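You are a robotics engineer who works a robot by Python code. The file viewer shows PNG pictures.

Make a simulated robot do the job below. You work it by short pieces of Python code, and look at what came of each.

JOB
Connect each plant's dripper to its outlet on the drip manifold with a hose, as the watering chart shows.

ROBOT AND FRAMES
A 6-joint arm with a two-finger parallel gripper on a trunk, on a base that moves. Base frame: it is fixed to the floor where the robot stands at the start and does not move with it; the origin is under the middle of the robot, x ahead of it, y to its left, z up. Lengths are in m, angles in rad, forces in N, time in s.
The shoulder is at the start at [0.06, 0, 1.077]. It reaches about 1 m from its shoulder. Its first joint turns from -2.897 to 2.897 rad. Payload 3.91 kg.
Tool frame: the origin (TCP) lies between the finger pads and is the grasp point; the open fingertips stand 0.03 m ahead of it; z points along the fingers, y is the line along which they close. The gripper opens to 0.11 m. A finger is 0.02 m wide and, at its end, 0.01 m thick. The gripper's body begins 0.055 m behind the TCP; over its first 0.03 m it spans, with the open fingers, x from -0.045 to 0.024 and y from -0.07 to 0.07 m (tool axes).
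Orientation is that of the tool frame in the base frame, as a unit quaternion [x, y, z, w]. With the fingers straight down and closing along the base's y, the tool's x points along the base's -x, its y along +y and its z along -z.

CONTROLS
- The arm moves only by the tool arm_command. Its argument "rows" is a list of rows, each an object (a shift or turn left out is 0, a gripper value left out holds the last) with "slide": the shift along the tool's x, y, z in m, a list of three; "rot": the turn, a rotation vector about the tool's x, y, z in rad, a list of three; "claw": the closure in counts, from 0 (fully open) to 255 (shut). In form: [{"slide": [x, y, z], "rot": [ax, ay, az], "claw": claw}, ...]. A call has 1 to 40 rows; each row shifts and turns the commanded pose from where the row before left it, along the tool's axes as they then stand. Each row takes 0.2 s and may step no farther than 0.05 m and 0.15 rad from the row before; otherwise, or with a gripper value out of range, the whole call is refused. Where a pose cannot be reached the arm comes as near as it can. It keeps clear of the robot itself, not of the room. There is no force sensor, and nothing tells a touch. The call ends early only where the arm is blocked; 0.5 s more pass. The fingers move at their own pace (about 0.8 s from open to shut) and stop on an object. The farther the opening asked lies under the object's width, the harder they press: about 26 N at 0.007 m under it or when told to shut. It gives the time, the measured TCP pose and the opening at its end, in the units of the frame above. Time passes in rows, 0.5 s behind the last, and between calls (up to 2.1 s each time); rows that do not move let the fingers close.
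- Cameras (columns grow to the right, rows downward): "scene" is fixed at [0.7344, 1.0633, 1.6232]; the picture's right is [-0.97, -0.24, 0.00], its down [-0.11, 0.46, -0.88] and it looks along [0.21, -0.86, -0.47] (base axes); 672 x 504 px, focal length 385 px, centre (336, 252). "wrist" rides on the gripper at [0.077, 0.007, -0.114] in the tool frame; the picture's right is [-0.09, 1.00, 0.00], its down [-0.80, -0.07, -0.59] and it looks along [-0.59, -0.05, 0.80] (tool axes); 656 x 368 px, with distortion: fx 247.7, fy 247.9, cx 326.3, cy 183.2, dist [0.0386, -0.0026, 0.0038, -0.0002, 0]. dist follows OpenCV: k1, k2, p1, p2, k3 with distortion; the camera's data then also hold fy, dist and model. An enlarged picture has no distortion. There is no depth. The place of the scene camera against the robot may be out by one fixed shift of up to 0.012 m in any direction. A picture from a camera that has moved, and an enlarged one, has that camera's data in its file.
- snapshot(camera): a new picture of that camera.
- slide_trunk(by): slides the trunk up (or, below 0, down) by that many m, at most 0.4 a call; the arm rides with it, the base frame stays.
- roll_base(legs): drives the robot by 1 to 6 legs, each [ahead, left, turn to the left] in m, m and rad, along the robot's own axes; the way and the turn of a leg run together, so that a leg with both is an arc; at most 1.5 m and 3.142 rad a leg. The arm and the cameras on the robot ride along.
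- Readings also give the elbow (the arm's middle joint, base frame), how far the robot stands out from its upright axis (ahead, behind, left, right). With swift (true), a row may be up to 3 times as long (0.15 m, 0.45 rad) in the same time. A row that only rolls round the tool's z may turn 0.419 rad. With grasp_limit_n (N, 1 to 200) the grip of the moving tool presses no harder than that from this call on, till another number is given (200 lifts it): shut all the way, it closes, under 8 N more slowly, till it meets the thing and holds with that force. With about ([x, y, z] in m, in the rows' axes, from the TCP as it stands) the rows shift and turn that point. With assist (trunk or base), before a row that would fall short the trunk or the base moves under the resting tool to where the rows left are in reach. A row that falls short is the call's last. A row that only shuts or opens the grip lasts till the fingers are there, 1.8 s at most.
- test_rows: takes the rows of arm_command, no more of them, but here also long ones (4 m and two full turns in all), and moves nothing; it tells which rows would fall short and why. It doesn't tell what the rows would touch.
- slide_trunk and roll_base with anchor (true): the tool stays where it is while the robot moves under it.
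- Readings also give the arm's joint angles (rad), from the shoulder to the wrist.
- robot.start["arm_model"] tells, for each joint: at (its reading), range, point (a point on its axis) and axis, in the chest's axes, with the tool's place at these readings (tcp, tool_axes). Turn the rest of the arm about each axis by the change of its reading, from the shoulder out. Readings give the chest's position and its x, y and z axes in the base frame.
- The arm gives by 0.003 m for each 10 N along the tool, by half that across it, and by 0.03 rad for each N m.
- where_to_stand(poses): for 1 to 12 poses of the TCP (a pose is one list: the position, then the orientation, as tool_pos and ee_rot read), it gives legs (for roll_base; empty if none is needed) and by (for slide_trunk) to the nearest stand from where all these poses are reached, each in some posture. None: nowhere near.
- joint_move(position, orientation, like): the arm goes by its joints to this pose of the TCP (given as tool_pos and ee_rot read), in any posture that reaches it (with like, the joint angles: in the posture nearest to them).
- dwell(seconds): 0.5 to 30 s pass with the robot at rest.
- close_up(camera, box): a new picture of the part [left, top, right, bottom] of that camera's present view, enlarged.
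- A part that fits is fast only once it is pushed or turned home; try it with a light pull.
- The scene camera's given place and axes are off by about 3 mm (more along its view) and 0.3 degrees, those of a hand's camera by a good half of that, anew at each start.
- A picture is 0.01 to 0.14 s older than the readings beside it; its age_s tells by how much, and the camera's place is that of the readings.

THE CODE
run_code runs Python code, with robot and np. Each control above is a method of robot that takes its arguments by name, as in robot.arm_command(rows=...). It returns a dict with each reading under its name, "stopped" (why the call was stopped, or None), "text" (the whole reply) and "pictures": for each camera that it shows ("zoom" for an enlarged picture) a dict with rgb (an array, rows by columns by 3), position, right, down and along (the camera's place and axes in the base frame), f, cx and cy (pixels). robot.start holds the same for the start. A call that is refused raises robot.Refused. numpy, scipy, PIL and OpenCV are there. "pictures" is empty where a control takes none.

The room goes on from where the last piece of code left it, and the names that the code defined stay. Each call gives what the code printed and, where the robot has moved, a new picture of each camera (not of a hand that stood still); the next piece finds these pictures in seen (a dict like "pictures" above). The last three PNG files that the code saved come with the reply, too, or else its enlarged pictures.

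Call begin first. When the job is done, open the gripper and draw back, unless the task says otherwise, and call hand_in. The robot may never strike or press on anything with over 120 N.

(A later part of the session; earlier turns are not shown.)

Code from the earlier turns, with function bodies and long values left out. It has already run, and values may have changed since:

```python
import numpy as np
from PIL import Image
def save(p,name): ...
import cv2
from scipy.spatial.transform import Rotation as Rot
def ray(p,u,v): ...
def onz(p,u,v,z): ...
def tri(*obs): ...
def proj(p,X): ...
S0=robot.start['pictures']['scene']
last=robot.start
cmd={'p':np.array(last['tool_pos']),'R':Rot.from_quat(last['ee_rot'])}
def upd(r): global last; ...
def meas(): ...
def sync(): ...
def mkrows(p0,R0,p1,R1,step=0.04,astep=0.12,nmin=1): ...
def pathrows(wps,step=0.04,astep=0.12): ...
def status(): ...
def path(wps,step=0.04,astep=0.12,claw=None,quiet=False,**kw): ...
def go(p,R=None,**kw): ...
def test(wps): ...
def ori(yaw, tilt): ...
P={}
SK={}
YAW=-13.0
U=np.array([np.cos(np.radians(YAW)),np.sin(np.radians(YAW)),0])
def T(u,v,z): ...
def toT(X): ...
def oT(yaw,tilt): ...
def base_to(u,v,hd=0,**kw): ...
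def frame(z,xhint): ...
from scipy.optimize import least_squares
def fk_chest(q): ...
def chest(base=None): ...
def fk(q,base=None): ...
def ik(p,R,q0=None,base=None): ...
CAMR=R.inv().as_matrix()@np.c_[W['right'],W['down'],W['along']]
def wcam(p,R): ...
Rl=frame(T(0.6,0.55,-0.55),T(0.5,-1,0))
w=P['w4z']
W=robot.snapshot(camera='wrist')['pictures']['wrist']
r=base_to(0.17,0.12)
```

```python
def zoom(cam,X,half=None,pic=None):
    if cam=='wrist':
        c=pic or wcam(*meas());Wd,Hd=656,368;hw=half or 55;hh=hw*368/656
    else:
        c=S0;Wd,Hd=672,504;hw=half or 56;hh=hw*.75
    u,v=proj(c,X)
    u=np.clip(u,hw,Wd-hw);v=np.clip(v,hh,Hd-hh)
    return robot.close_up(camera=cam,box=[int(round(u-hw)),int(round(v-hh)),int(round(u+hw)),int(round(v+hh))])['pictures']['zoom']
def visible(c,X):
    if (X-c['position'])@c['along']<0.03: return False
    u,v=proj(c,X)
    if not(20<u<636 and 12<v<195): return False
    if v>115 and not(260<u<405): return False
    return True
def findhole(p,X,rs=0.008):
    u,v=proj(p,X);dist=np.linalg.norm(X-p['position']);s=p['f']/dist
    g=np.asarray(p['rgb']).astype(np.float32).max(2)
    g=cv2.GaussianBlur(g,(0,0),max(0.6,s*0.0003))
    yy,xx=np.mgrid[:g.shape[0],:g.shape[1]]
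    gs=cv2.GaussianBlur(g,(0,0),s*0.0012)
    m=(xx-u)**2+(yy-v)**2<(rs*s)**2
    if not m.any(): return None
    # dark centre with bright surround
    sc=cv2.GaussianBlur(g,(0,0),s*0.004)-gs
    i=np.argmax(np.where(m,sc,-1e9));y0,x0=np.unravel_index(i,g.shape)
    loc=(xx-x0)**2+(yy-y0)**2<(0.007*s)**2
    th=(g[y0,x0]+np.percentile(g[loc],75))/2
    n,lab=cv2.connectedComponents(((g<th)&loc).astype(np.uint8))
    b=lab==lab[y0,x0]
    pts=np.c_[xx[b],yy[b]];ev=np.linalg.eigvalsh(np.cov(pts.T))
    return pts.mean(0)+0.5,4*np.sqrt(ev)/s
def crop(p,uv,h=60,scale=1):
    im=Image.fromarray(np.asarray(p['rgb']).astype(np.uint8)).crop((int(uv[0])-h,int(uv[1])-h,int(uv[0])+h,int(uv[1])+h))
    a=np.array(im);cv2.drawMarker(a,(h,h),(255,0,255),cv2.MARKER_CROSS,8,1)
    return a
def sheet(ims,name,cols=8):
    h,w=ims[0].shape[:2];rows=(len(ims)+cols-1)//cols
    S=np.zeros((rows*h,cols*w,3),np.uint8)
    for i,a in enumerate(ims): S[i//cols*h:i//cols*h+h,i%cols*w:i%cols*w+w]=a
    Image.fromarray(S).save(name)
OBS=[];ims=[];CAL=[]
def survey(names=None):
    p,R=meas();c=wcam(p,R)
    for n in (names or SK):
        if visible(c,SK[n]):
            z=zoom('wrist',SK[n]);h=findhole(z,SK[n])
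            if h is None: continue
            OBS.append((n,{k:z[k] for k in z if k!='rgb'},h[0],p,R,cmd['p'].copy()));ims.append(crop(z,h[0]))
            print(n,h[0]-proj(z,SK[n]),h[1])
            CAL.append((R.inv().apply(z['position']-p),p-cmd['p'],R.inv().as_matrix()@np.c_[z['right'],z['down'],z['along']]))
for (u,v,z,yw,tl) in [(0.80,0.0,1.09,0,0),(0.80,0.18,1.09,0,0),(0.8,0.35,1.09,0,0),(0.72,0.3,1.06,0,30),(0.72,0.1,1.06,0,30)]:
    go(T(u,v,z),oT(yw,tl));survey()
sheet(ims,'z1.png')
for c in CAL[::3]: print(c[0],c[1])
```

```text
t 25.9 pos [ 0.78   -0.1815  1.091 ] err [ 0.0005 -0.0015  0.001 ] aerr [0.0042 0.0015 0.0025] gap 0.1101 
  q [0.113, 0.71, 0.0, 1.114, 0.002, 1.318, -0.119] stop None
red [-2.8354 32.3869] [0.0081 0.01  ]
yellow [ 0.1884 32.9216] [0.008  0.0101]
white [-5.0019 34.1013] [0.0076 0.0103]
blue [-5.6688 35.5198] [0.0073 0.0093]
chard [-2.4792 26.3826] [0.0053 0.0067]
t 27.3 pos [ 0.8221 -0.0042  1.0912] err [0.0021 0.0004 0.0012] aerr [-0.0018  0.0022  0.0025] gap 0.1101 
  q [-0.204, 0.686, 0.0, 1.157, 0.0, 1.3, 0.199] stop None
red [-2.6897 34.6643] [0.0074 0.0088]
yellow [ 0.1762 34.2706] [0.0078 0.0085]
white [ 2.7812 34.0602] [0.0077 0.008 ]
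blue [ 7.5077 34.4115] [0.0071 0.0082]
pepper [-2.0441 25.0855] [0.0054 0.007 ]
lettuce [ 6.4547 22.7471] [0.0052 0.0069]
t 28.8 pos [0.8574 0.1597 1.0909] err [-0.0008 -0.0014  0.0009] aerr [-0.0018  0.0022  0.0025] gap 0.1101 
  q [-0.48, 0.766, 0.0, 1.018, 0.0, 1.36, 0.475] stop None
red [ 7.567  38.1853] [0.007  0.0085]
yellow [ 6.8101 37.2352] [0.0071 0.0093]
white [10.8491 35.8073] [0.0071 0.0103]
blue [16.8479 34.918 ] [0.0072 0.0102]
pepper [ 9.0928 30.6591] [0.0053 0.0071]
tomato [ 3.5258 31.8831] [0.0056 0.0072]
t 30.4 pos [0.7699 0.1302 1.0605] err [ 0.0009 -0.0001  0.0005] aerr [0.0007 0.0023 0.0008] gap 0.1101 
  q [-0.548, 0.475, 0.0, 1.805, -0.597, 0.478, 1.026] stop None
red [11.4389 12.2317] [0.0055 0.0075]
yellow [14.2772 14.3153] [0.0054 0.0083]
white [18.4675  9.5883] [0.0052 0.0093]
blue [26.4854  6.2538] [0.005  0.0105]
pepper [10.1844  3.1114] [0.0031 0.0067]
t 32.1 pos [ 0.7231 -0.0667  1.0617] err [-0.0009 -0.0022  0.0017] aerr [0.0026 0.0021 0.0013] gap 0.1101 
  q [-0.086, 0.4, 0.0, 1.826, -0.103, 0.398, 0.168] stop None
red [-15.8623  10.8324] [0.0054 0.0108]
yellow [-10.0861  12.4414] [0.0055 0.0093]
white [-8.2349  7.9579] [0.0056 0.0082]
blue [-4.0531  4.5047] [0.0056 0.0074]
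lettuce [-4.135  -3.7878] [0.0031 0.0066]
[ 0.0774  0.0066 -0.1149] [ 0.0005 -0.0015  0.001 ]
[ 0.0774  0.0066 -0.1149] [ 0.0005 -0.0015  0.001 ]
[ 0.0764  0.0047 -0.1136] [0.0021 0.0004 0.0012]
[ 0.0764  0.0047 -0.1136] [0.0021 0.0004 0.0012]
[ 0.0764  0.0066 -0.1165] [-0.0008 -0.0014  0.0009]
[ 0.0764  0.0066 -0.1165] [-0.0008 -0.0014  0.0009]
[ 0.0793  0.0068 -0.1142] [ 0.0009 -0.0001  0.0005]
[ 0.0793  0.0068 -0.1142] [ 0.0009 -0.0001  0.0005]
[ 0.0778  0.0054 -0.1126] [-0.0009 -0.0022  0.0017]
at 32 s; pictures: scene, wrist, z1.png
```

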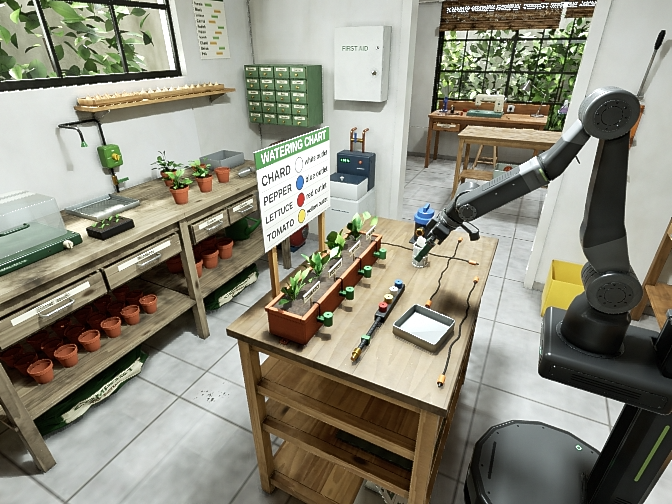

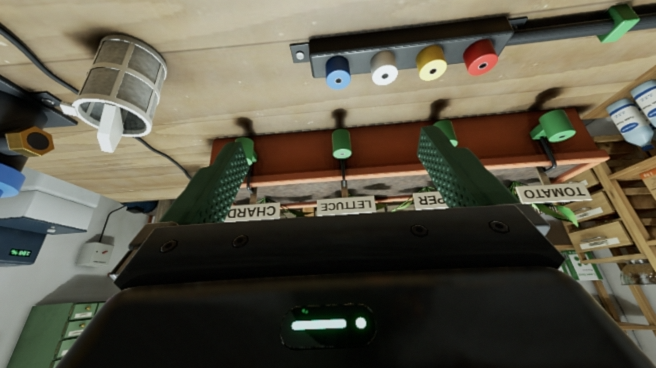

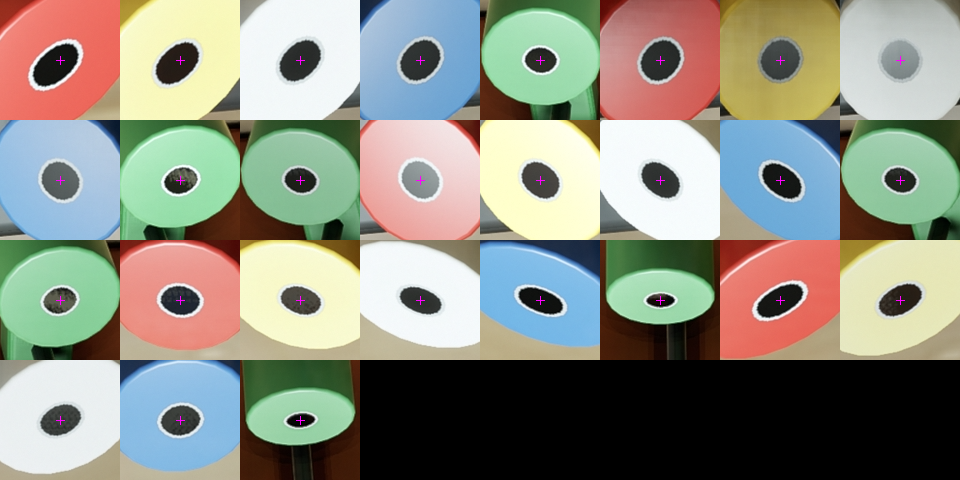

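```python
for n in SK:
    ob=[(o[1],*o[2]) for o in OBS if o[0]==n]
    if len(ob)>1:
        X,e=tri(*ob);print(n,toT(X),e*1000)
# camera place against commanded pose
seenp=set()
for o in OBS:
    k=tuple(o[5])
    if k in seenp: continue
    seenp.add(k)
    c=o[1];M=np.c_[c['right'],c['down'],c['along']]
    Rt=Rot.from_matrix(M@np.linalg.inv(CAMR))
    print(Rt.inv().apply(c['position']-o[5]),(Rt*o[4].inv()).as_rotvec(),c['f'],c['cx'],c['cy'])
print(last['text'])
```

```text
red [0.8    0.2606 0.912 ] [1.9203 0.6626 2.1257 1.0651 1.8225]
yellow [0.8003 0.2105 0.9121] [1.7788 0.7041 2.1113 1.1039 1.8556]
white [0.8006 0.1604 0.9119] [1.5901 0.7    2.1133 1.1228 1.8362]
blue [0.8007 0.1104 0.912 ] [1.471  0.7077 2.1397 1.126  1.826 ]
pepper [0.917  0.2605 0.9362] [0.6824 1.7719 1.1692]
lettuce [0.9186 0.1103 0.9334] [0.5753 0.5753]
[ 0.0767  0.0051 -0.1158] [ 0.0009  0.0009 -0.0025] 1506.5 -1152.0 943.6
[ 0.0749  0.0058 -0.1145] [ 0.0038  0.0028 -0.0008] 1494.0 -118.0 852.3
[ 0.0771  0.0052 -0.1172] [ 0.0039  0.0007 -0.0027] 1495.1 777.5 757.8
[ 0.0782  0.0073 -0.1142] [ 0.0043 -0.0012  0.0011] 1484.4 537.9 783.9
[ 0.0774  0.0033 -0.1142] [ 0.0038 -0.     -0.0006] 1520.0 -624.1 904.2
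time_s: 32.1
tool_pos: [0.7231, -0.0667, 1.0617]
ee_rot: [0.109, 0.96, -0.028, 0.256]
finger_gap: 0.1101
joint angles: [-0.086, 0.4, 0.0, 1.826, -0.103, 0.398, 0.168]
elbow: [0.3752, 0.0565, 1.4901]
joints allow a turn about the tool's z of: [2.793, -3.142]
trunk travel left (down, up): [-0.492, 0.048]
robot x, y, heading: [0.1981, 0.0884, -0.236]
stands out: [0.572, 0.28, 0.28, 0.28]
chest position: [0.1989, 0.0869, 1.0777]
chest axes: [[0.9738, -0.2274, -0.0007], [0.2274, 0.9738, -0.0001], [0.0007, -0.0001, 1.0]]
at 32 s; pictures: none, as the robot has not moved
```

```python
go(T(0.70,0.1,1.2),oT(0,10))
ims=[];SOBS={}
for n in SK:
    z=zoom('scene',SK[n]);h=findhole(z,SK[n],0.014);SOBS[n]=({k:z[k] for k in z if k!='rgb'},h[0]);ims.append(crop(z,h[0]))
sheet(ims,'z1.png')
names=list(SK);views=[]
for o in OBS:
    if tuple(o[5]) not in views: views.append(tuple(o[5]))
def adj(c,d):
    R=Rot.from_rotvec(d[3:]);c=dict(c);c['position']=c['position']+d[:3]
    for k in('right','down','along'):c[k]=R.apply(c[k])
    return c
def res(x):
    Xs=x[:24].reshape(8,3);D=x[24:].reshape(-1,6);r=[]
    for o in OBS:
        r+=list((proj(adj(o[1],D[views.index(tuple(o[5]))]),Xs[names.index(o[0])])-o[2])/1.0)
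    for n in names: r+=list((proj(adj(SOBS[n][0],D[-1]),Xs[names.index(n)])-SOBS[n][1])/0.5)
    for d in D[:-1]: r+=list(d[:3]/0.0012)+list(d[3:]/0.003)
    r+=list(D[-1][:3]/0.008)+list(D[-1][3:]/0.005)
    return np.array(r)
s=least_squares(res,np.r_[np.array([SK[n] for n in names]).ravel(),np.zeros(6*(len(views)+1))],x_scale=0.001)
print(np.sqrt(np.mean(s.fun**2)))
for i,n in enumerate(names): SK[n]=s.x[3*i:3*i+3];print(n,toT(SK[n]))
print(s.x[24:].reshape(-1,6));DS=s.x[-6:]
```

```text
t 34.0 pos [ 0.7034 -0.0628  1.2   ] err [-0.0012 -0.0028  0.    ] aerr [-0.0021  0.0015 -0.0006] gap 0.1101 
  q [-0.08, 0.295, 0.0, 1.421, -0.016, 1.253, 0.08] stop None
0.3650212797650105
red [0.8003 0.2606 0.9117]
yellow [0.8006 0.2105 0.9118]
white [0.8009 0.1603 0.9115]
blue [0.801  0.1102 0.9117]
pepper [0.9158 0.2611 0.9368]
lettuce [0.9162 0.1107 0.9367]
chard [ 0.9168 -0.0402  0.9362]
tomato [0.9151 0.4117 0.9371]
[[-0.0002 -0.0003 -0.0009 -0.0025  0.001  -0.0031]
 [-0.0004  0.0001  0.0003  0.0007  0.0001 -0.0003]
 [-0.0006  0.0006 -0.0013  0.0018  0.0015  0.0027]
 [ 0.0006 -0.0001  0.0006 -0.001  -0.     -0.0004]
 [ 0.0006 -0.0004  0.0012  0.0002 -0.0017  0.0004]
 [ 0.0035  0.0036  0.0055  0.002  -0.0054  0.0016]]
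at 34 s; pictures: scene, wrist, z1.png
```

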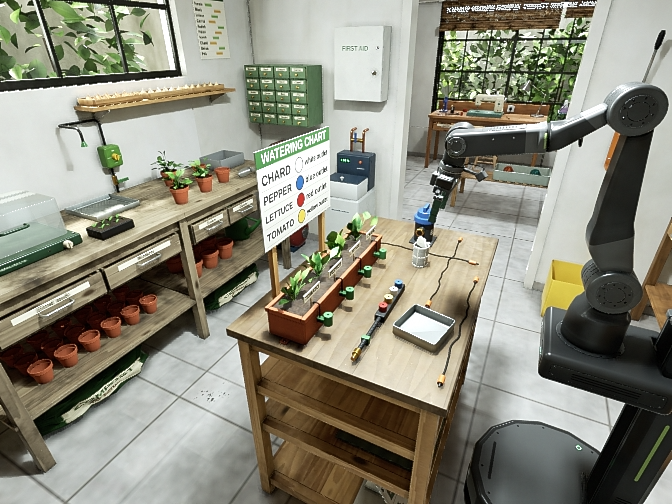

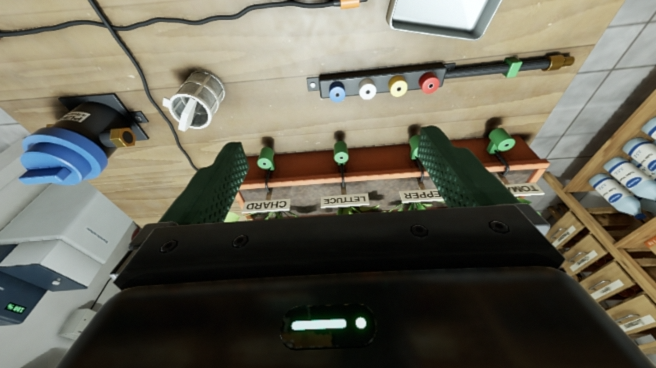

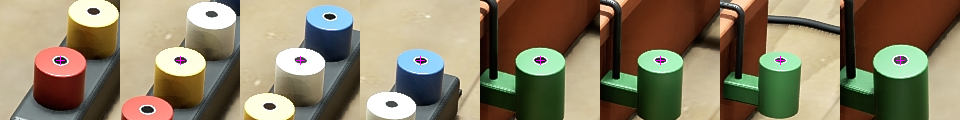

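```python
S0raw=S0;S0=adj(S0raw,DS)
def zoom(cam,X,half=None,pic=None):
    if cam=='wrist':
        c=pic or wcam(*meas());Wd,Hd=656,368;hw=half or 55;hh=hw*368/656
    else:
        c=S0;Wd,Hd=672,504;hw=half or 56;hh=hw*.75
    u,v=proj(c,X)
    u=np.clip(u,hw,Wd-hw);v=np.clip(v,hh,Hd-hh)
    z=robot.close_up(camera=cam,box=[int(round(u-hw)),int(round(v-hh)),int(round(u+hw)),int(round(v+hh))])['pictures']['zoom']
    return adj(z,DS) if cam=='scene' else z
CAMP=np.array([0.077,0.007,-0.114])
c1=T(0.572,-0.088,0.88)
V1=[]
go(T(0.66,-0.09,1.05),oT(0,-10));V1.append(zoom('wrist',c1))
path([(T(0.60,-0.05,1.07),oT(-45,10)),(T(0.57,-0.05,1.0),oT(-90,25))]);V1.append(zoom('wrist',c1))
V1.append(zoom('scene',c1))
for i,z in enumerate(V1): save(z,f'z{i+1}.png')
```

```text
t 36.6 pos [ 0.6252 -0.2372  1.0489] err [ 0.0024 -0.001  -0.0011] aerr [-0.004  -0.0048  0.0038] gap 0.1101 
  q [0.311, 0.62, 0.0, 1.422, -0.058, 1.262, -0.295] stop None
t 40.0 pos [ 0.5455 -0.1772  0.9993] err [ 0.0014 -0.0003 -0.0007] aerr [-0.0026  0.0026  0.0013] gap 0.1101 
  q [0.122, 0.461, 0.0, 2.07, -0.723, 0.689, 2.032] stop None
at 40 s; pictures: scene, wrist, z1.png, z2.png, z3.png
```

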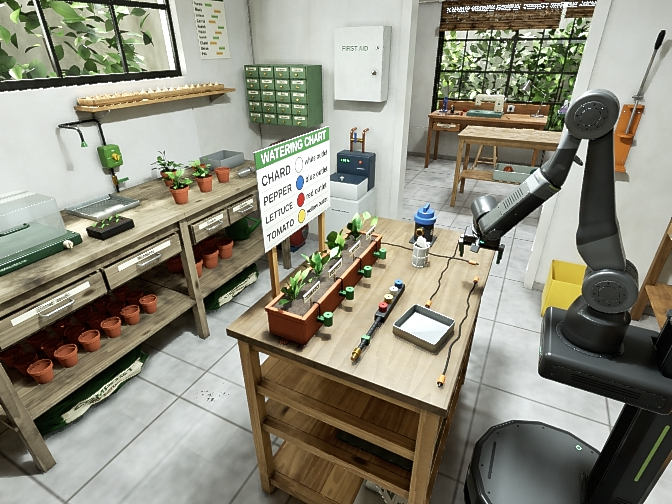

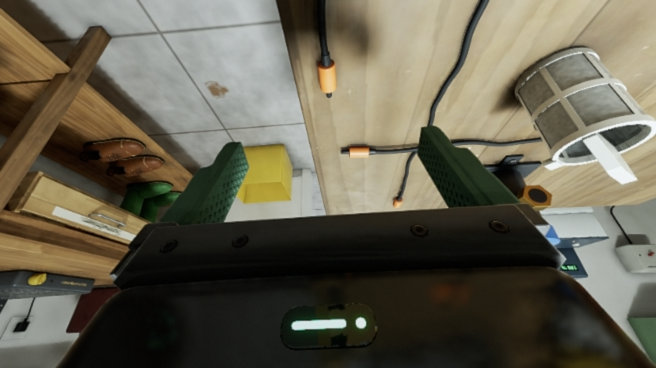

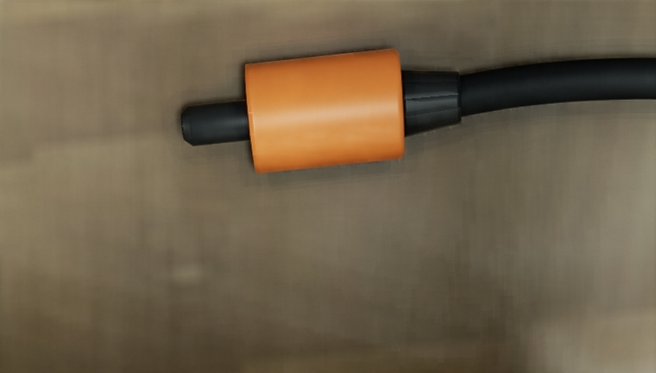

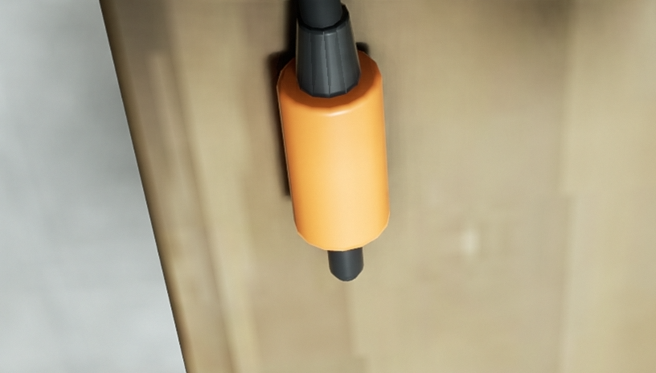

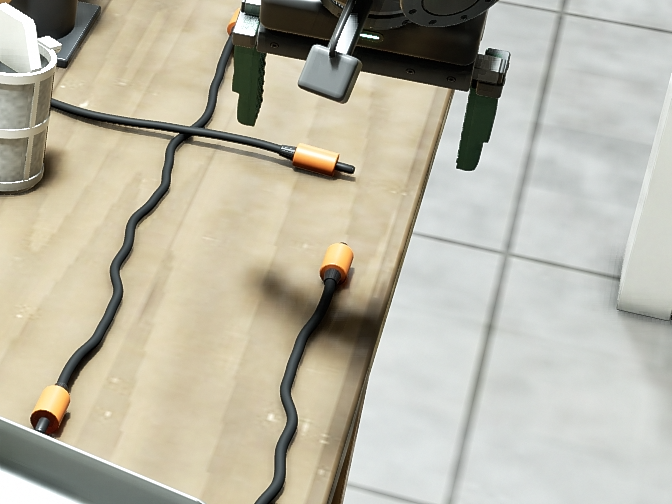

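```python
def orange(p,uv=None):
    a=np.asarray(p['rgb']).astype(np.float32)
    hsv=cv2.cvtColor(a/255,cv2.COLOR_RGB2HSV)
    m=((hsv[...,0]>12)&(hsv[...,0]<45)&(hsv[...,1]>0.47)&(hsv[...,2]>0.35)).astype(np.uint8)
    m=cv2.morphologyEx(m,cv2.MORPH_OPEN,np.ones((3,3),np.uint8))
    n,lab,st,cen=cv2.connectedComponentsWithStats(m)
    c=[i for i in range(1,n) if st[i,4]>100]
    if uv is None: i=max(c,key=lambda i:st[i,4])
    else: i=min(c,key=lambda i:np.linalg.norm(cen[i]-uv))
    keep=[j for j in c if np.linalg.norm(cen[j]-cen[i])<1.2*max(st[i,2],st[i,3])*0.7]
    yy,xx=np.nonzero(np.isin(lab,keep))
    return np.c_[xx,yy]+0.5
def projN(p,Xs):
    X=np.asarray(Xs)-p['position'];z=X@p['along'];x=X@p['right']/z;y=X@p['down']/z
    if p.get('dist') is not None:
        k1,k2,p1,p2,k3=p['dist'];r2=x*x+y*y;s=1+k1*r2+k2*r2*r2
        x,y=x*s+2*p1*x*y+p2*(r2+2*x*x),y*s+p1*(r2+2*y*y)+2*p2*x*y
    return np.c_[p['cx']+p['f']*x,p['cy']+p.get('fy',p['f'])*y]
def circ(c,a,r,n=72):
    e=np.cross(a,[0.3,0.5,0.8]);e/=np.linalg.norm(e);f=np.cross(a,e);t=np.linspace(0,2*np.pi,n,endpoint=False)
    return c+r*(np.outer(np.cos(t),e)+np.outer(np.sin(t),f))
def cyl(c,a,r,s0,s1): return np.r_[circ(c+a*s0,a,r),circ(c+a*s1,a,r)]
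DIRS=np.array([[np.cos(t),np.sin(t)] for t in np.linspace(0,2*np.pi,48,endpoint=False)])
def sup(pts): return (pts@DIRS.T).max(0)
def axis(h,e): h=np.radians(h+YAW);e=np.radians(e);return np.array([np.cos(h)*np.cos(e),np.sin(h)*np.cos(e),np.sin(e)])
def drawplug(p,c,a,name=None,extra=()):
    im=np.ascontiguousarray(np.asarray(p['rgb']).astype(np.uint8)).copy()
    for pts,col in [(cyl(c,a,PR,-PL/2,PL/2),(0,255,0)),(cyl(c,a,BR,PL/2,PL/2+BL),(0,255,255))]+list(extra):
        h=cv2.convexHull((projN(p,pts)-0.5).astype(np.float32))
        cv2.polylines(im,[(h*16).astype(np.int32)],True,col,1,cv2.LINE_AA,4)
    if name: Image.fromarray(im).save(name)
    return im
sups=[sup(orange(z,proj(z,c1)))+0.5 for z in V1]
def res(x):
    a=axis(x[3],x[4]);r=[]
    for i,(z,s) in enumerate(zip(V1,sups)):
        r+=list(sup(projN(z,cyl(x[:3]+x[7+3*i:10+3*i],a,x[5],-x[6]/2,x[6]/2)))-s)
    return np.r_[r,x[7:]/0.0012*3]
s=least_squares(res,np.r_[c1,-90,0,0.009,0.028,np.zeros(9)],x_scale=np.r_[[.001]*3,1,1,[.001]*11],loss='soft_l1')
print(toT(s.x[:3]),s.x[3:7],s.x[7:],np.sqrt(np.mean(s.fun**2)))
PR,PL=s.x[5:7];BR,BL=0.0034,0.014
for i,z in enumerate(V1): drawplug(z,s.x[:3]+s.x[7+3*i:10+3*i],axis(*s.x[3:5]),f'z{i+1}.png')
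```

```text
[ 0.5712 -0.0886  0.8713] [-91.3094 -12.6069   0.0081   0.025 ] [-0.     -0.0003 -0.      0.0034  0.0001  0.0002 -0.0017  0.0001 -0.0002] 3.085378926173794
at 40 s; pictures: z1.png, z2.png, z3.png
```

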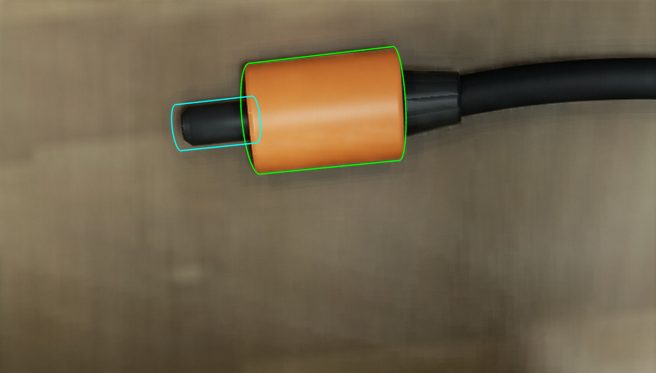

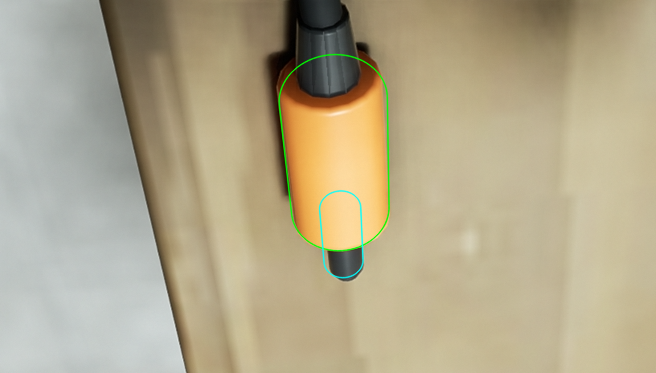

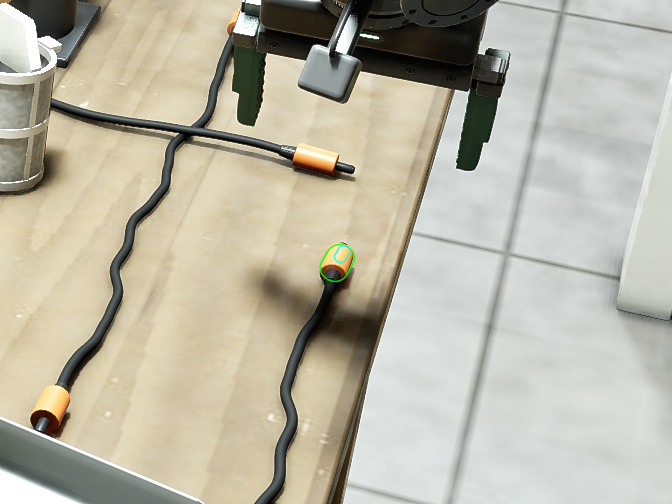

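```python
def settle(t=0.5): return upd(robot.dwell(seconds=t))
ims=[]
go(T(0.62,0.0,1.1),oT(-90,0),quiet=True)
for (u,v,z,yw,tl) in [(0.8,0.2,1.06,-90,0),(0.8,0.22,1.04,-90,25),(0.78,0.21,1.05,-45,10),(0.78,0.15,1.05,45,10),(0.8,0.15,1.06,90,0),(0.8,0.13,1.04,90,25),(0.8,0.2,1.04,90,-25),(0.8,0.19,1.03,0,-20)]:
    go(T(u,v,z),oT(yw,tl),quiet=True);settle();survey()
sheet(ims,'z1.png')
```

```text
red [12.5424 19.4164] [0.0036 0.0087]
yellow [21.7519 11.5832] [0.0077 0.0082]
white [19.3411 11.6437] [0.0068 0.0072]
blue [17.8697 10.0883] [0.0058 0.0068]
yellow [15.3264 -0.341 ] [0.0077 0.0079]
white [12.1986 -0.5348] [0.0059 0.0073]
blue [10.9522 -1.1493] [0.0047 0.007 ]
red [ 8.075  10.8042] [0.0079 0.0096]
yellow [7.3425 9.0817] [0.0072 0.0078]
white [6.6898 7.6615] [0.0063 0.0072]
blue [6.7067 6.6692] [0.0055 0.0071]
red [ 2.2863 -4.0895] [0.0055 0.0074]
yellow [ 1.9411 -5.2343] [0.0063 0.0074]
white [ 1.3778 -6.8983] [0.0073 0.0077]
blue [-1.0332 -8.9388] [0.0077 0.0089]
chard [-21.4953 -14.0286] [0.0077 0.0107]
red [  8.2475 -14.9576] [0.0057 0.0068]
yellow [  8.9344 -17.6816] [0.0066 0.0073]
white [  9.8979 -21.3732] [0.008  0.0081]
blue [ 19.3919 -19.9783] [0.0038 0.0083]
lettuce [  2.7065 -27.1231] [0.0076 0.0102]
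red [  9.8704 -11.9727] [0.0045 0.0069]
yellow [ 11.1061 -15.5326] [0.0055 0.0072]
white [ 12.889 -21.629] [0.0072 0.0079]
lettuce [ -8.7926 -31.407 ] [0.0071 0.0103]
yellow [ 15.1828 -11.2653] [0.0067 0.007 ]
white [ 0.4778 10.0922] [0.0776 0.1367]
blue [ 16.3502 -13.5622] [0.0076 0.0083]
lettuce [ 18.8181 -15.4117] [0.008  0.0092]
red [11.1202 13.2787] [0.0073 0.008 ]
yellow [10.6862 13.6073] [0.0077 0.0079]
white [14.9947 12.6084] [0.0061 0.008 ]
at 63 s; pictures: scene, wrist, z1.png
```

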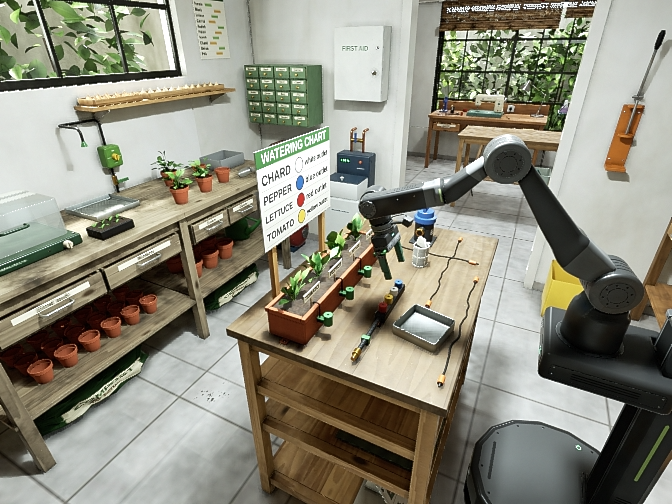

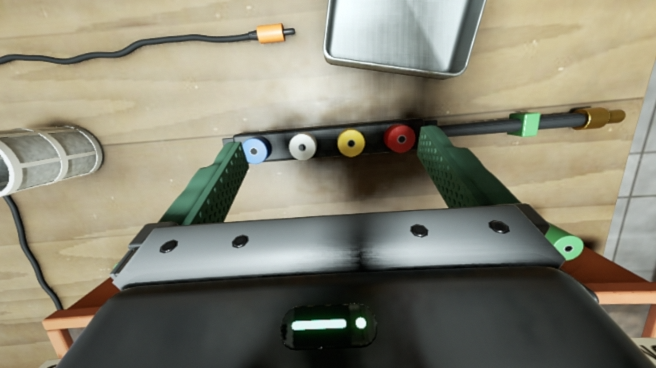

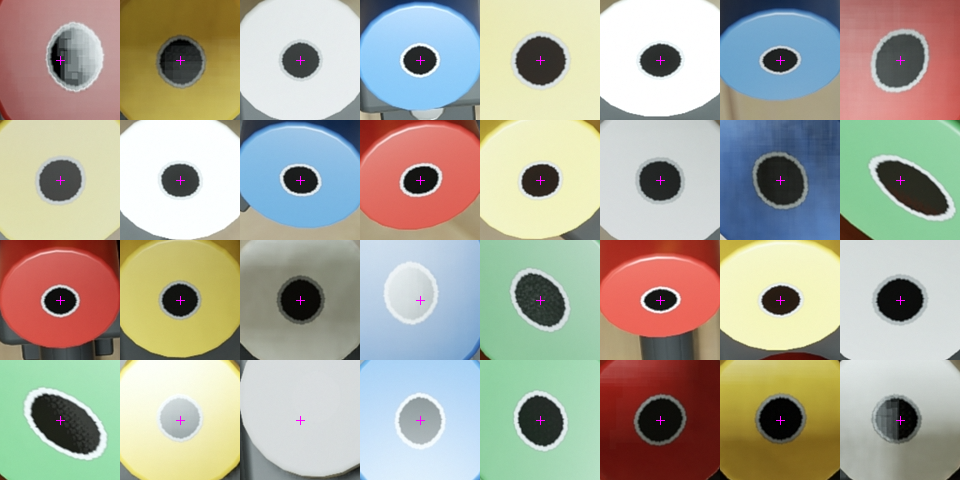

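```python
n0=len(OBS)-32
bad={n0+0,n0+19,n0+26,n0+31}
OB=[o for i,o in enumerate(OBS) if i not in bad]
views=[]
for o in OB:
    if tuple(o[5]) not in views: views.append(tuple(o[5]))
def adjw(c,h):
    M=np.c_[c['right'],c['down'],c['along']]
    return adj(c,np.r_[M@h[:3],M@h[3:]])
SRAW={n:SOBS[n] for n in names}
def res(x):
    Xs=x[:24].reshape(8,3);D=x[24:].reshape(-1,6);r=[]
    for o in OB:
        r+=list((proj(adj(adjw(o[1],D[-2]),D[views.index(tuple(o[5]))]),Xs[names.index(o[0])])-o[2])/0.7)
    for n in names: r+=list((proj(adj(SRAW[n][0],D[-1]),Xs[names.index(n)])-SRAW[n][1])/0.4)
    for d in D[:-2]: r+=list(d[:3]/0.0008)+list(d[3:]/0.002)
    r+=list(D[-2][:3]/0.002)+list(D[-2][3:]/0.003)
    r+=list(D[-1][:3]/0.008)+list(D[-1][3:]/0.005)
    return np.array(r)
s=least_squares(res,np.r_[np.array([SK[n] for n in names]).ravel(),np.zeros(6*(len(views)+2))],x_scale=0.001)
print(np.sqrt(np.mean(s.fun**2)))
for i,n in enumerate(names): SK[n]=s.x[3*i:3*i+3];print(n,toT(SK[n]))
DD=s.x[24:].reshape(-1,6);print(DD*1000);DS=DD[-1];DW=DD[-2]
for k,d in zip(views,DD):
    o=[o for o in OB if tuple(o[5])==k][0];c=adj(adjw(o[1],DW),d);M=np.c_[c['right'],c['down'],c['along']]
    Rt=Rot.from_matrix(M@np.linalg.inv(CAMR))
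    print(toT(k),'cam in tool(cmd)',Rt.inv().apply(c['position']-o[5])*1000,'(meas)',o[4].inv().apply(c['position']-o[3])*1000,(o[4].inv()*Rt).as_rotvec()*1000)
```

```text
0.47417427914509913
red [0.8011 0.2581 0.9096]
yellow [0.8013 0.208  0.9097]
white [0.8015 0.158  0.9096]
blue [0.8016 0.1079 0.9097]
pepper [0.9165 0.2584 0.9347]
lettuce [0.9166 0.1083 0.9347]
chard [ 0.9169 -0.0426  0.9345]
tomato [0.9159 0.4088 0.9349]
[[-0.2444  0.0391 -0.1502 -2.0177  0.6288 -3.475 ]
 [-0.208   0.2519  0.626   0.9889 -0.4192 -0.457 ]
 [-0.318   0.5184 -1.1226  1.7496  0.8144  2.6412]
 [ 0.0091  0.0882  0.523  -1.2794  0.5866 -0.1461]
 [-0.152   0.0818  1.3097  0.1288 -0.9553  0.9874]
 [-0.1612 -0.2057 -0.7522  0.6012  0.0296 -0.1568]
 [ 0.76   -0.5594  0.322  -1.0649 -0.8557  0.498 ]
 [ 0.2106  0.0558 -0.2256  0.126  -0.1967  0.3019]
 [-0.1043 -0.4398 -0.4854  0.7472  0.6879  1.7483]
 [ 0.1567  0.5615  0.3056  1.3666 -0.1731 -0.6735]
 [ 0.2609  0.2352 -0.8933  0.8117 -0.4648 -0.3407]
 [ 0.6057  0.1704  0.7828 -0.5572 -1.4519  0.705 ]
 [-0.8627 -0.8052 -0.2517 -1.2336  1.404  -0.7501]
 [-2.1994 -1.4967  2.7387 -1.2258 -1.5591  0.2532]
 [ 4.7518  0.7874  1.1858  0.795  -6.1287  0.1523]]
[0.8  0.   1.09] cam in tool(cmd) [  76.6109    2.1505 -112.6568] (meas) [  77.4129    4.374  -111.6504] [2.6074 0.0984 7.1174]
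[0.8  0.18 1.09] cam in tool(cmd) [  74.7391    3.6721 -112.1374] (meas) [  76.4537    2.683  -111.1098] [-2.9664  2.2392  2.3598]
[0.8  0.35 1.09] cam in tool(cmd) [  77.3266    3.5927 -113.0196] (meas) [  76.631     4.7608 -112.2646] [-3.9461  1.6476  1.2112]
[0.72 0.3  1.06] cam in tool(cmd) [  77.6652    4.8086 -111.6695] (meas) [  78.7859    4.6848 -111.6003] [-1.9264 -1.0602  1.8451]
[0.72 0.1  1.06] cam in tool(cmd) [  76.4787    0.9916 -112.4639] (meas) [  77.0851    3.2484 -110.6808] [-2.5211 -1.2023  2.8211]
[0.8  0.2  1.06] cam in tool(cmd) [  75.7003    5.6695 -109.5741] (meas) [  76.5947    5.0823 -110.2946] [-2.2435  0.0613  2.5145]
[0.8  0.22 1.04] cam in tool(cmd) [  76.549     5.3707 -112.444 ] (meas) [  76.0899    4.4831 -111.7252] [-2.5245  1.1424 -0.2815]
[0.78 0.21 1.05] cam in tool(cmd) [  76.9528    5.0056 -110.7136] (meas) [  76.1318    3.7711 -112.057 ] [-1.9872 -2.5676  0.3094]
[0.78 0.15 1.05] cam in tool(cmd) [  77.7795    3.1185 -111.8082] (meas) [  77.2211    4.3522 -112.1417] [-2.3596  2.2662  0.3245]
[0.8  0.15 1.06] cam in tool(cmd) [  78.3257    3.2219 -110.9932] (meas) [  77.0977    4.2463 -110.2066] [ 0.7304 -2.3106  3.035 ]
[0.8  0.13 1.04] cam in tool(cmd) [  77.1748    2.6402 -111.4491] (meas) [  76.3162    5.2729 -109.2428] [-1.9777 -0.5408  1.6049]
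[0.8  0.2  1.04] cam in tool(cmd) [  77.1206    2.8458 -111.6468] (meas) [  75.2256    3.3681 -111.3904] [-1.1699 -1.2038  3.0073]
[0.8  0.19 1.03] cam in tool(cmd) [  76.2945    3.8996 -111.7198] (meas) [  77.1445    3.9558 -111.0626] [-1.1808  1.9697  2.762 ]
at 63 s; pictures: none, as the robot has not moved
```

```python
S0=adj(S0raw,DS)
CAMP=np.array([0.0767,0.004,-0.1112]);CAMR=Rot.from_rotvec([-0.0017,0,0.0022]).as_matrix()@CAMR
def zoom(cam,X,half=None,pic=None):
    if cam=='wrist':
        c=pic or wcam(*meas());Wd,Hd=656,368;hw=half or 55;hh=hw*368/656
    else:
        c=S0;Wd,Hd=672,504;hw=half or 56;hh=hw*.75
    u,v=proj(c,X)
    u=np.clip(u,hw,Wd-hw);v=np.clip(v,hh,Hd-hh)
    z=robot.close_up(camera=cam,box=[int(round(u-hw)),int(round(v-hh)),int(round(u+hw)),int(round(v+hh))])['pictures']['zoom']
    return adj(z,DS) if cam=='scene' else adjw(z,DW)
def snap(cam):
    z=robot.snapshot(camera=cam)['pictures'][cam]
    return adj(z,DS) if cam=='scene' else adjw(z,DW)
def orange(p,X,smin=0.47):
    uv=proj(p,X);rad=0.022*p['f']/((X-p['position'])@p['along'])
    a=np.asarray(p['rgb']).astype(np.float32)
    hsv=cv2.cvtColor(a/255,cv2.COLOR_RGB2HSV)
    m=((hsv[...,0]>12)&(hsv[...,0]<42)&(hsv[...,1]>smin)&(hsv[...,2]>0.35)&(a[...,0]-a[...,1]>28)).astype(np.uint8)
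    m=cv2.morphologyEx(m,cv2.MORPH_OPEN,np.ones((3,3),np.uint8))
    n,lab,st,cen=cv2.connectedComponentsWithStats(m)
    c=[i for i in range(1,n) if st[i,4]>15 and np.linalg.norm(cen[i]-uv)<2*rad]
    i=max(c,key=lambda i:st[i,4])
    keep=[j for j in c if np.linalg.norm(cen[j]-cen[i])<rad]
    yy,xx=np.nonzero(np.isin(lab,keep))
    return np.c_[xx,yy]+0.5
c1=T(0.571,-0.089,0.87)
V1=[]
path([(T(0.75,0.1,1.12),oT(0,-20)),(T(0.62,-0.09,1.02),oT(0,-25))]);settle();V1.append(zoom('wrist',c1))
print(ik(T(0.571,-0.07,0.885),oT(90,-55)))
path([(T(0.6,-0.09,1.03),oT(45,-30)),(T(0.571,-0.085,0.97),oT(90,-45))]);settle();V1.append(zoom('wrist',c1))
V1.append(zoom('scene',c1))
for i,z in enumerate(V1): save(z,f'z{i+1}.png')
```

```text
t 66.1 pos [ 0.5836 -0.2289  1.0198] err [-0.0003 -0.0017 -0.0002] aerr [ 0.0005 -0.0065  0.0009] gap 0.1101 
  q [0.307, 0.698, 0.0, 1.449, -0.127, 1.408, -0.265] stop None
(array([ 0.1115,  0.9637,  0.    ,  2.1815, -1.6878,  0.9619,  0.0053]), np.float64(3.4070177191168597e-09))
t 70.1 pos [ 0.5382 -0.2117  0.9699] err [ 0.001  -0.0004 -0.0001] aerr [ 0.0024 -0.0025 -0.0007] gap 0.1101 
  q [0.168, 0.637, 0.0, 2.175, -1.407, 0.782, -0.466] stop None
at 71 s; pictures: scene, wrist, z1.png, z2.png, z3.png
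```

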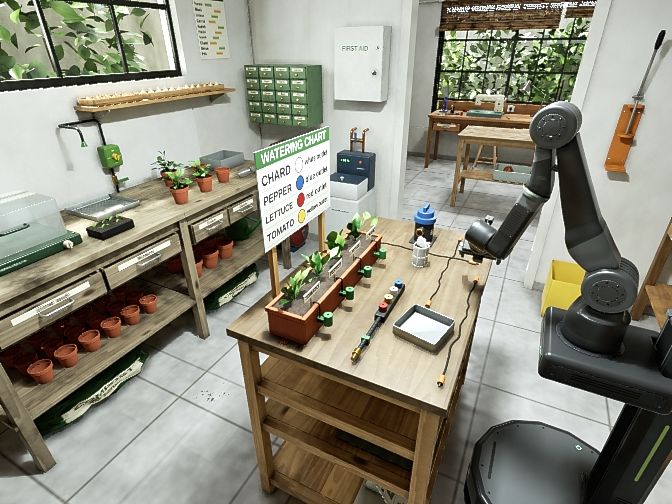

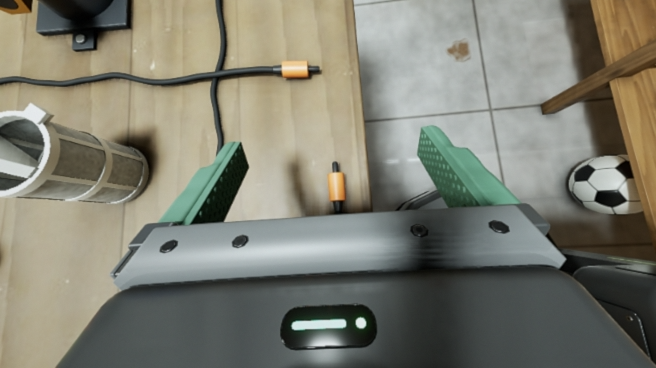

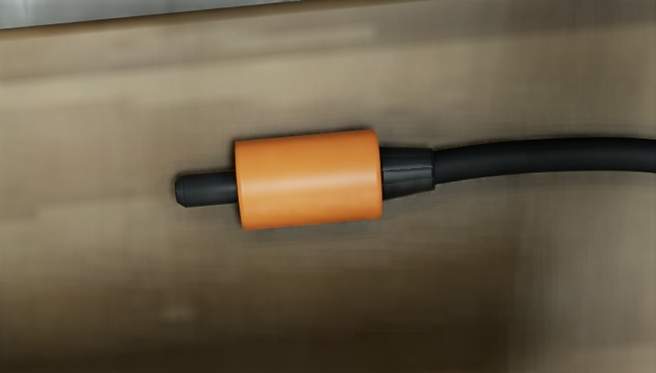

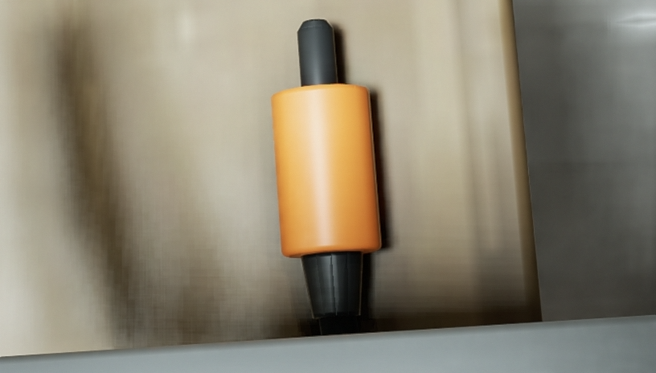

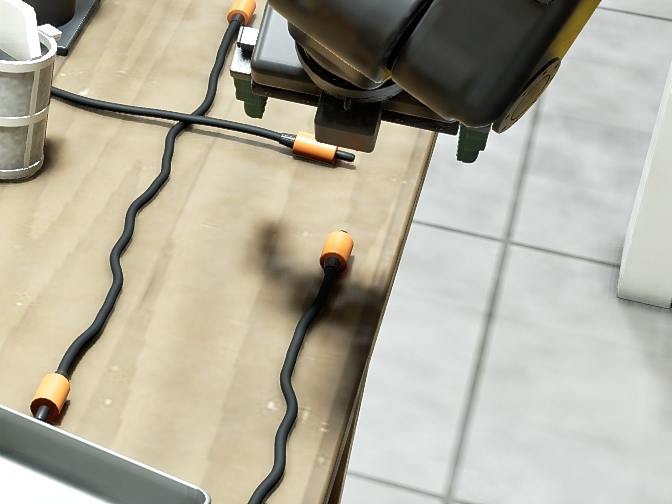

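```python
sups=[sup(orange(z,c1))+0.5 for z in V1]
def res(x):
    a=axis(x[3],x[4]);r=[]
    for i,(z,s) in enumerate(zip(V1,sups)):
        r+=list(sup(projN(z,cyl(x[:3]+x[7+3*i:10+3*i],a,x[5],-x[6]/2,x[6]/2)))-s)
    return np.r_[r,x[7:]/0.0012*3]
s=least_squares(res,np.r_[c1,-90,0,0.008,0.028,np.zeros(9)],x_scale=np.r_[[.001]*3,1,1,[.001]*11],loss='soft_l1')
print(toT(s.x[:3]),s.x[3:7],s.x[7:],np.sqrt(np.mean(s.fun**2)))
PR,PL=s.x[5:7];BR,BL=0.003,0.012
for i,z in enumerate(V1): drawplug(z,s.x[:3]+s.x[7+3*i:10+3*i],axis(*s.x[3:5]),f'z{i+1}.png')
```

```text
[ 0.5706 -0.0909  0.8706] [-90.3994 -11.5757   0.0079   0.025 ] [ 0.0007  0.0001  0.0003 -0.     -0.0003  0.0001 -0.0005  0.0002 -0.0005] 1.9900152181429256
at 71 s; pictures: z1.png, z2.png, z3.png
```

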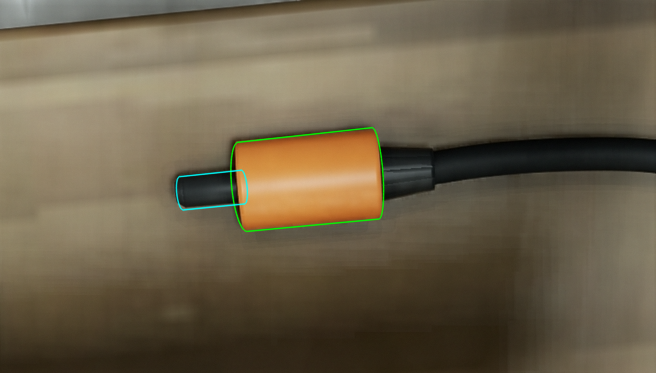

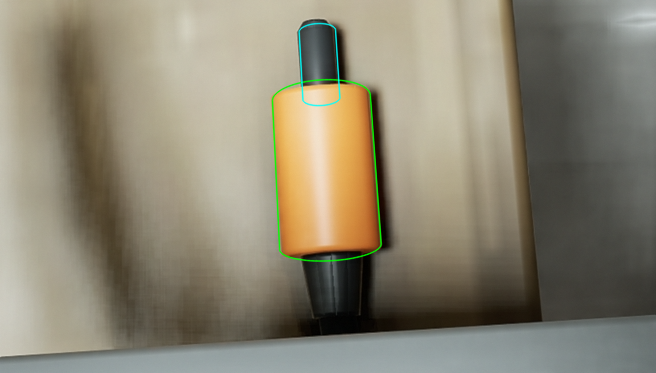

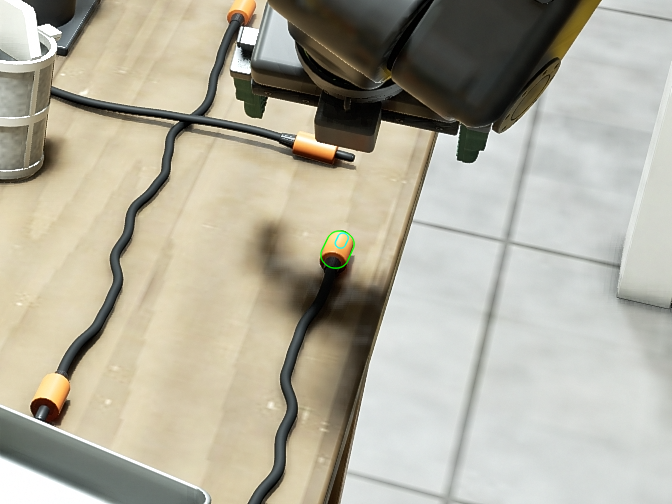

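```python
def collar(c,a,r,L,f):
    out=[]
    for t in (0,np.pi/6,np.pi/3,np.pi/2):
        for sg in(-1,1): out.append(circ(c+a*sg*(L/2-f+f*np.sin(t)),a,r-f+f*np.cos(t)))
    return np.vstack(out)
def res(x):
    a=axis(x[3],x[4]);r=[]
    for i,(z,s) in enumerate(zip(V1,sups)):
        r+=list(sup(projN(z,collar(x[:3]+x[8+3*i:11+3*i],a,x[5],x[6],x[7])))-s)
    return np.r_[r,x[8:]/0.0012*3]
for e0 in (0,-10,10):
    s=least_squares(res,np.r_[c1,-90,e0,0.008,0.026,0.001,np.zeros(9)],x_scale=np.r_[[.001]*3,1,1,[.001]*12],loss='soft_l1')
    print(toT(s.x[:3]),s.x[3:8]*[1,1,1000,1000,1000],s.x[8:],np.sqrt(np.mean(s.fun**2)))
s=least_squares(res,np.r_[c1,-90,0,0.008,0.026,0.001,np.zeros(9)],x_scale=np.r_[[.001]*3,1,1,[.001]*12],loss='soft_l1')
PR,PL,PF=s.x[5:8]
def drawplug(p,c,a,name=None,extra=()):
    im=np.ascontiguousarray(np.asarray(p['rgb']).astype(np.uint8)).copy()
    for pts,col in [(collar(c,a,PR,PL,PF),(0,255,0)),(collar(c+a*(PL+BL)/2,a,BR,BL,0.001),(0,255,255))]+list(extra):
        h=cv2.convexHull((projN(p,pts)-0.5).astype(np.float32))
        cv2.polylines(im,[(h*16).astype(np.int32)],True,col,1,cv2.LINE_AA,4)
    if name: Image.fromarray(im).save(name)
    return im
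for i,z in enumerate(V1):
    im=drawplug(z,s.x[:3]+s.x[8+3*i:11+3*i],axis(*s.x[3:5]))
    if i<2:
        m=orange(z,c1).astype(int);im[m[:,1],m[:,0],2]=200
    Image.fromarray(im).save(f'z{i+1}.png')
```

```text
[ 0.5706 -0.0908  0.8708] [-90.2187  -7.2545   7.8367  25.1661  -0.    ] [ 0.0007  0.0001  0.0008 -0.     -0.0003 -0.     -0.0005  0.0002 -0.0005] 2.148944457829225
[ 0.5707 -0.0905  0.8702] [-90.3184 -10.0384   7.9054  25.1854   0.    ] [ 0.0005 -0.0003  0.0001 -0.0002 -0.0007  0.     -0.0006  0.0001 -0.0001] 2.0634440340655704
[ 0.5706 -0.0908  0.8711] [-90.2137  -6.8296   7.8169  25.1513   0.    ] [ 0.0007  0.      0.001  -0.     -0.0003  0.     -0.0005  0.0002 -0.0007] 2.1664563897943148
at 71 s; pictures: z1.png, z2.png, z3.png
```

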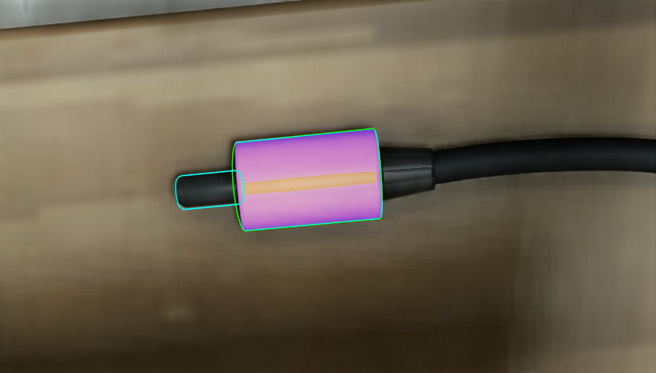

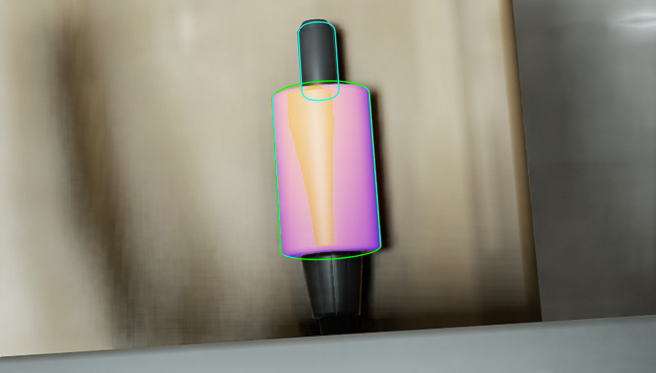

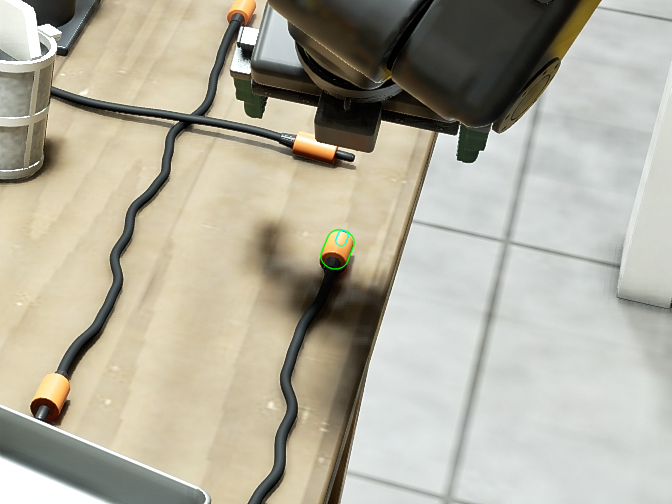

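```python
def res(x):
    x=x*np.r_[[.001]*3,1,1,[.001]*9];a=axis(x[3],x[4]);r=[]
    for i,(z,s) in enumerate(zip(V1[:2],sups)):
        r+=list(sup(projN(z,collar(x[:3]+x[8+3*i:11+3*i],a,x[5],x[6],x[7])))-s)
    return np.r_[r,x[8:]/0.0012*2]
for e0 in (-10,10,1):
    s=least_squares(res,np.r_[c1*1000,-90,e0,8,26,1,np.ones(6)*0.01],loss='soft_l1',diff_step=None,jac='3-point')
    print(toT(s.x[:3]),s.x[3:8],s.x[8:],np.sqrt(np.mean(s.fun**2)))
PR,PL,PF=s.x[5:8]/1000
for i,z in enumerate(V1):
    drawplug(z,(s.x[:3]+(s.x[8+3*i:11+3*i] if i<2 else 0))/1000,axis(*s.x[3:5]),f'z{i+1}.png')
print(toT(tri((V1[0],175,191),(V1[1],315,19))[0]),toT(tri((V1[0],434,168),(V1[1],337,317))[0]))
```

```text
[570.9366 -90.4566 869.9466] [-90.3213  -8.9742   7.9803  25.1498   0.    ] [ 0.1764 -0.2223  0.1984 -0.426  -0.7365 -0.2317] 1.050555517055815
[570.7647 -91.2261 866.0873] [-89.9209   1.765    8.0693  26.5111   0.8725] [ 0.143   0.4867  0.1947 -0.143  -0.4867 -0.1947] 0.3395413986253674
[570.7647 -91.2261 866.0873] [-89.9209   1.765    8.0693  26.5111   0.8725] [ 0.143   0.4867  0.1947 -0.143  -0.4867 -0.1947] 0.339541405617522
[ 0.5709 -0.1154  0.8727] [ 0.5707 -0.0678  0.8706]
at 71 s; pictures: z1.png, z2.png, z3.png
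```

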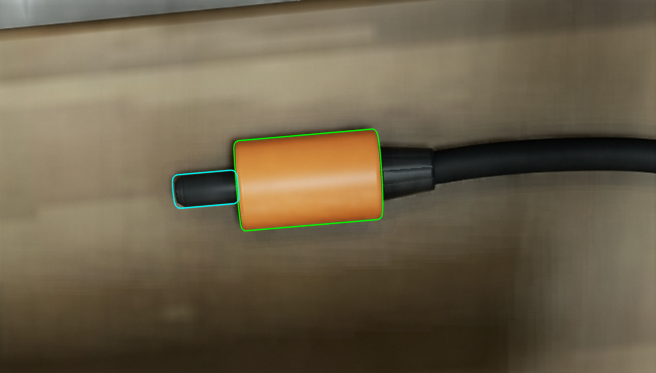

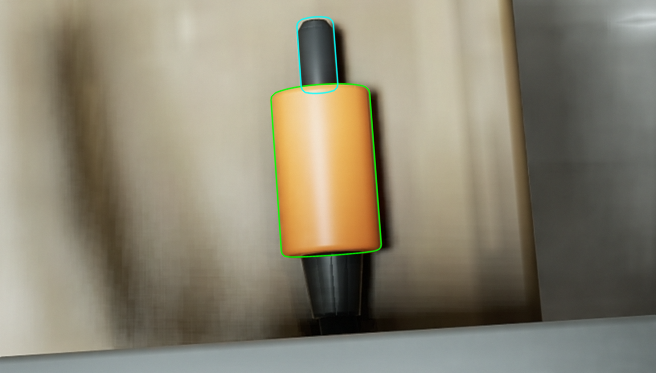

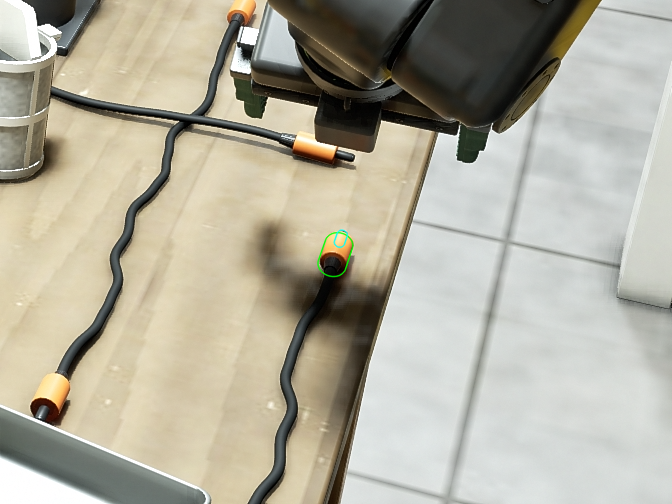

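```python
PR,PL,PF,BR,BL=0.008,0.026,0.0008,0.003,0.0118
TZ=0.861
def claw(gap=None,c=None,**kw):
    c=int(round(255*(1-gap/0.11))) if c is None else c
    r=upd(robot.arm_command(rows=[{'claw':c}],**kw));print('gap',r['finger_gap'],r['stopped']);return r
claw(0.018);settle()
def toolcam(z):
    # the same picture with its camera given in the tool frame
    c=dict(z);c['position']=CAMP.copy();c['right'],c['down'],c['along']=CAMR.T.copy();return c
p,R=meas()
z=zoom('wrist',p+R.apply([0,0,0.025]));zt=toolcam(z)
im=np.ascontiguousarray(z['rgb']).copy();g=last['finger_gap']/2
for sy in(-1,1):
    pts=np.array([[0.01,sy*g,0.0],[0.01,sy*g,0.03],[0.01,sy*(g+0.01),0.03],[0.01,sy*g,0.03],[-0.01,sy*g,0.03],[-0.01,sy*g,0]])
    cv2.polylines(im,[(projN(zt,pts)*16).astype(np.int32)],False,(255,0,255),1,cv2.LINE_AA,4)
Image.fromarray(im).save('z1.png')
save(zoom('scene',p),'z2.png')
```

```text
gap 0.0182 None
at 72 s; pictures: scene, wrist, z1.png, z2.png
```

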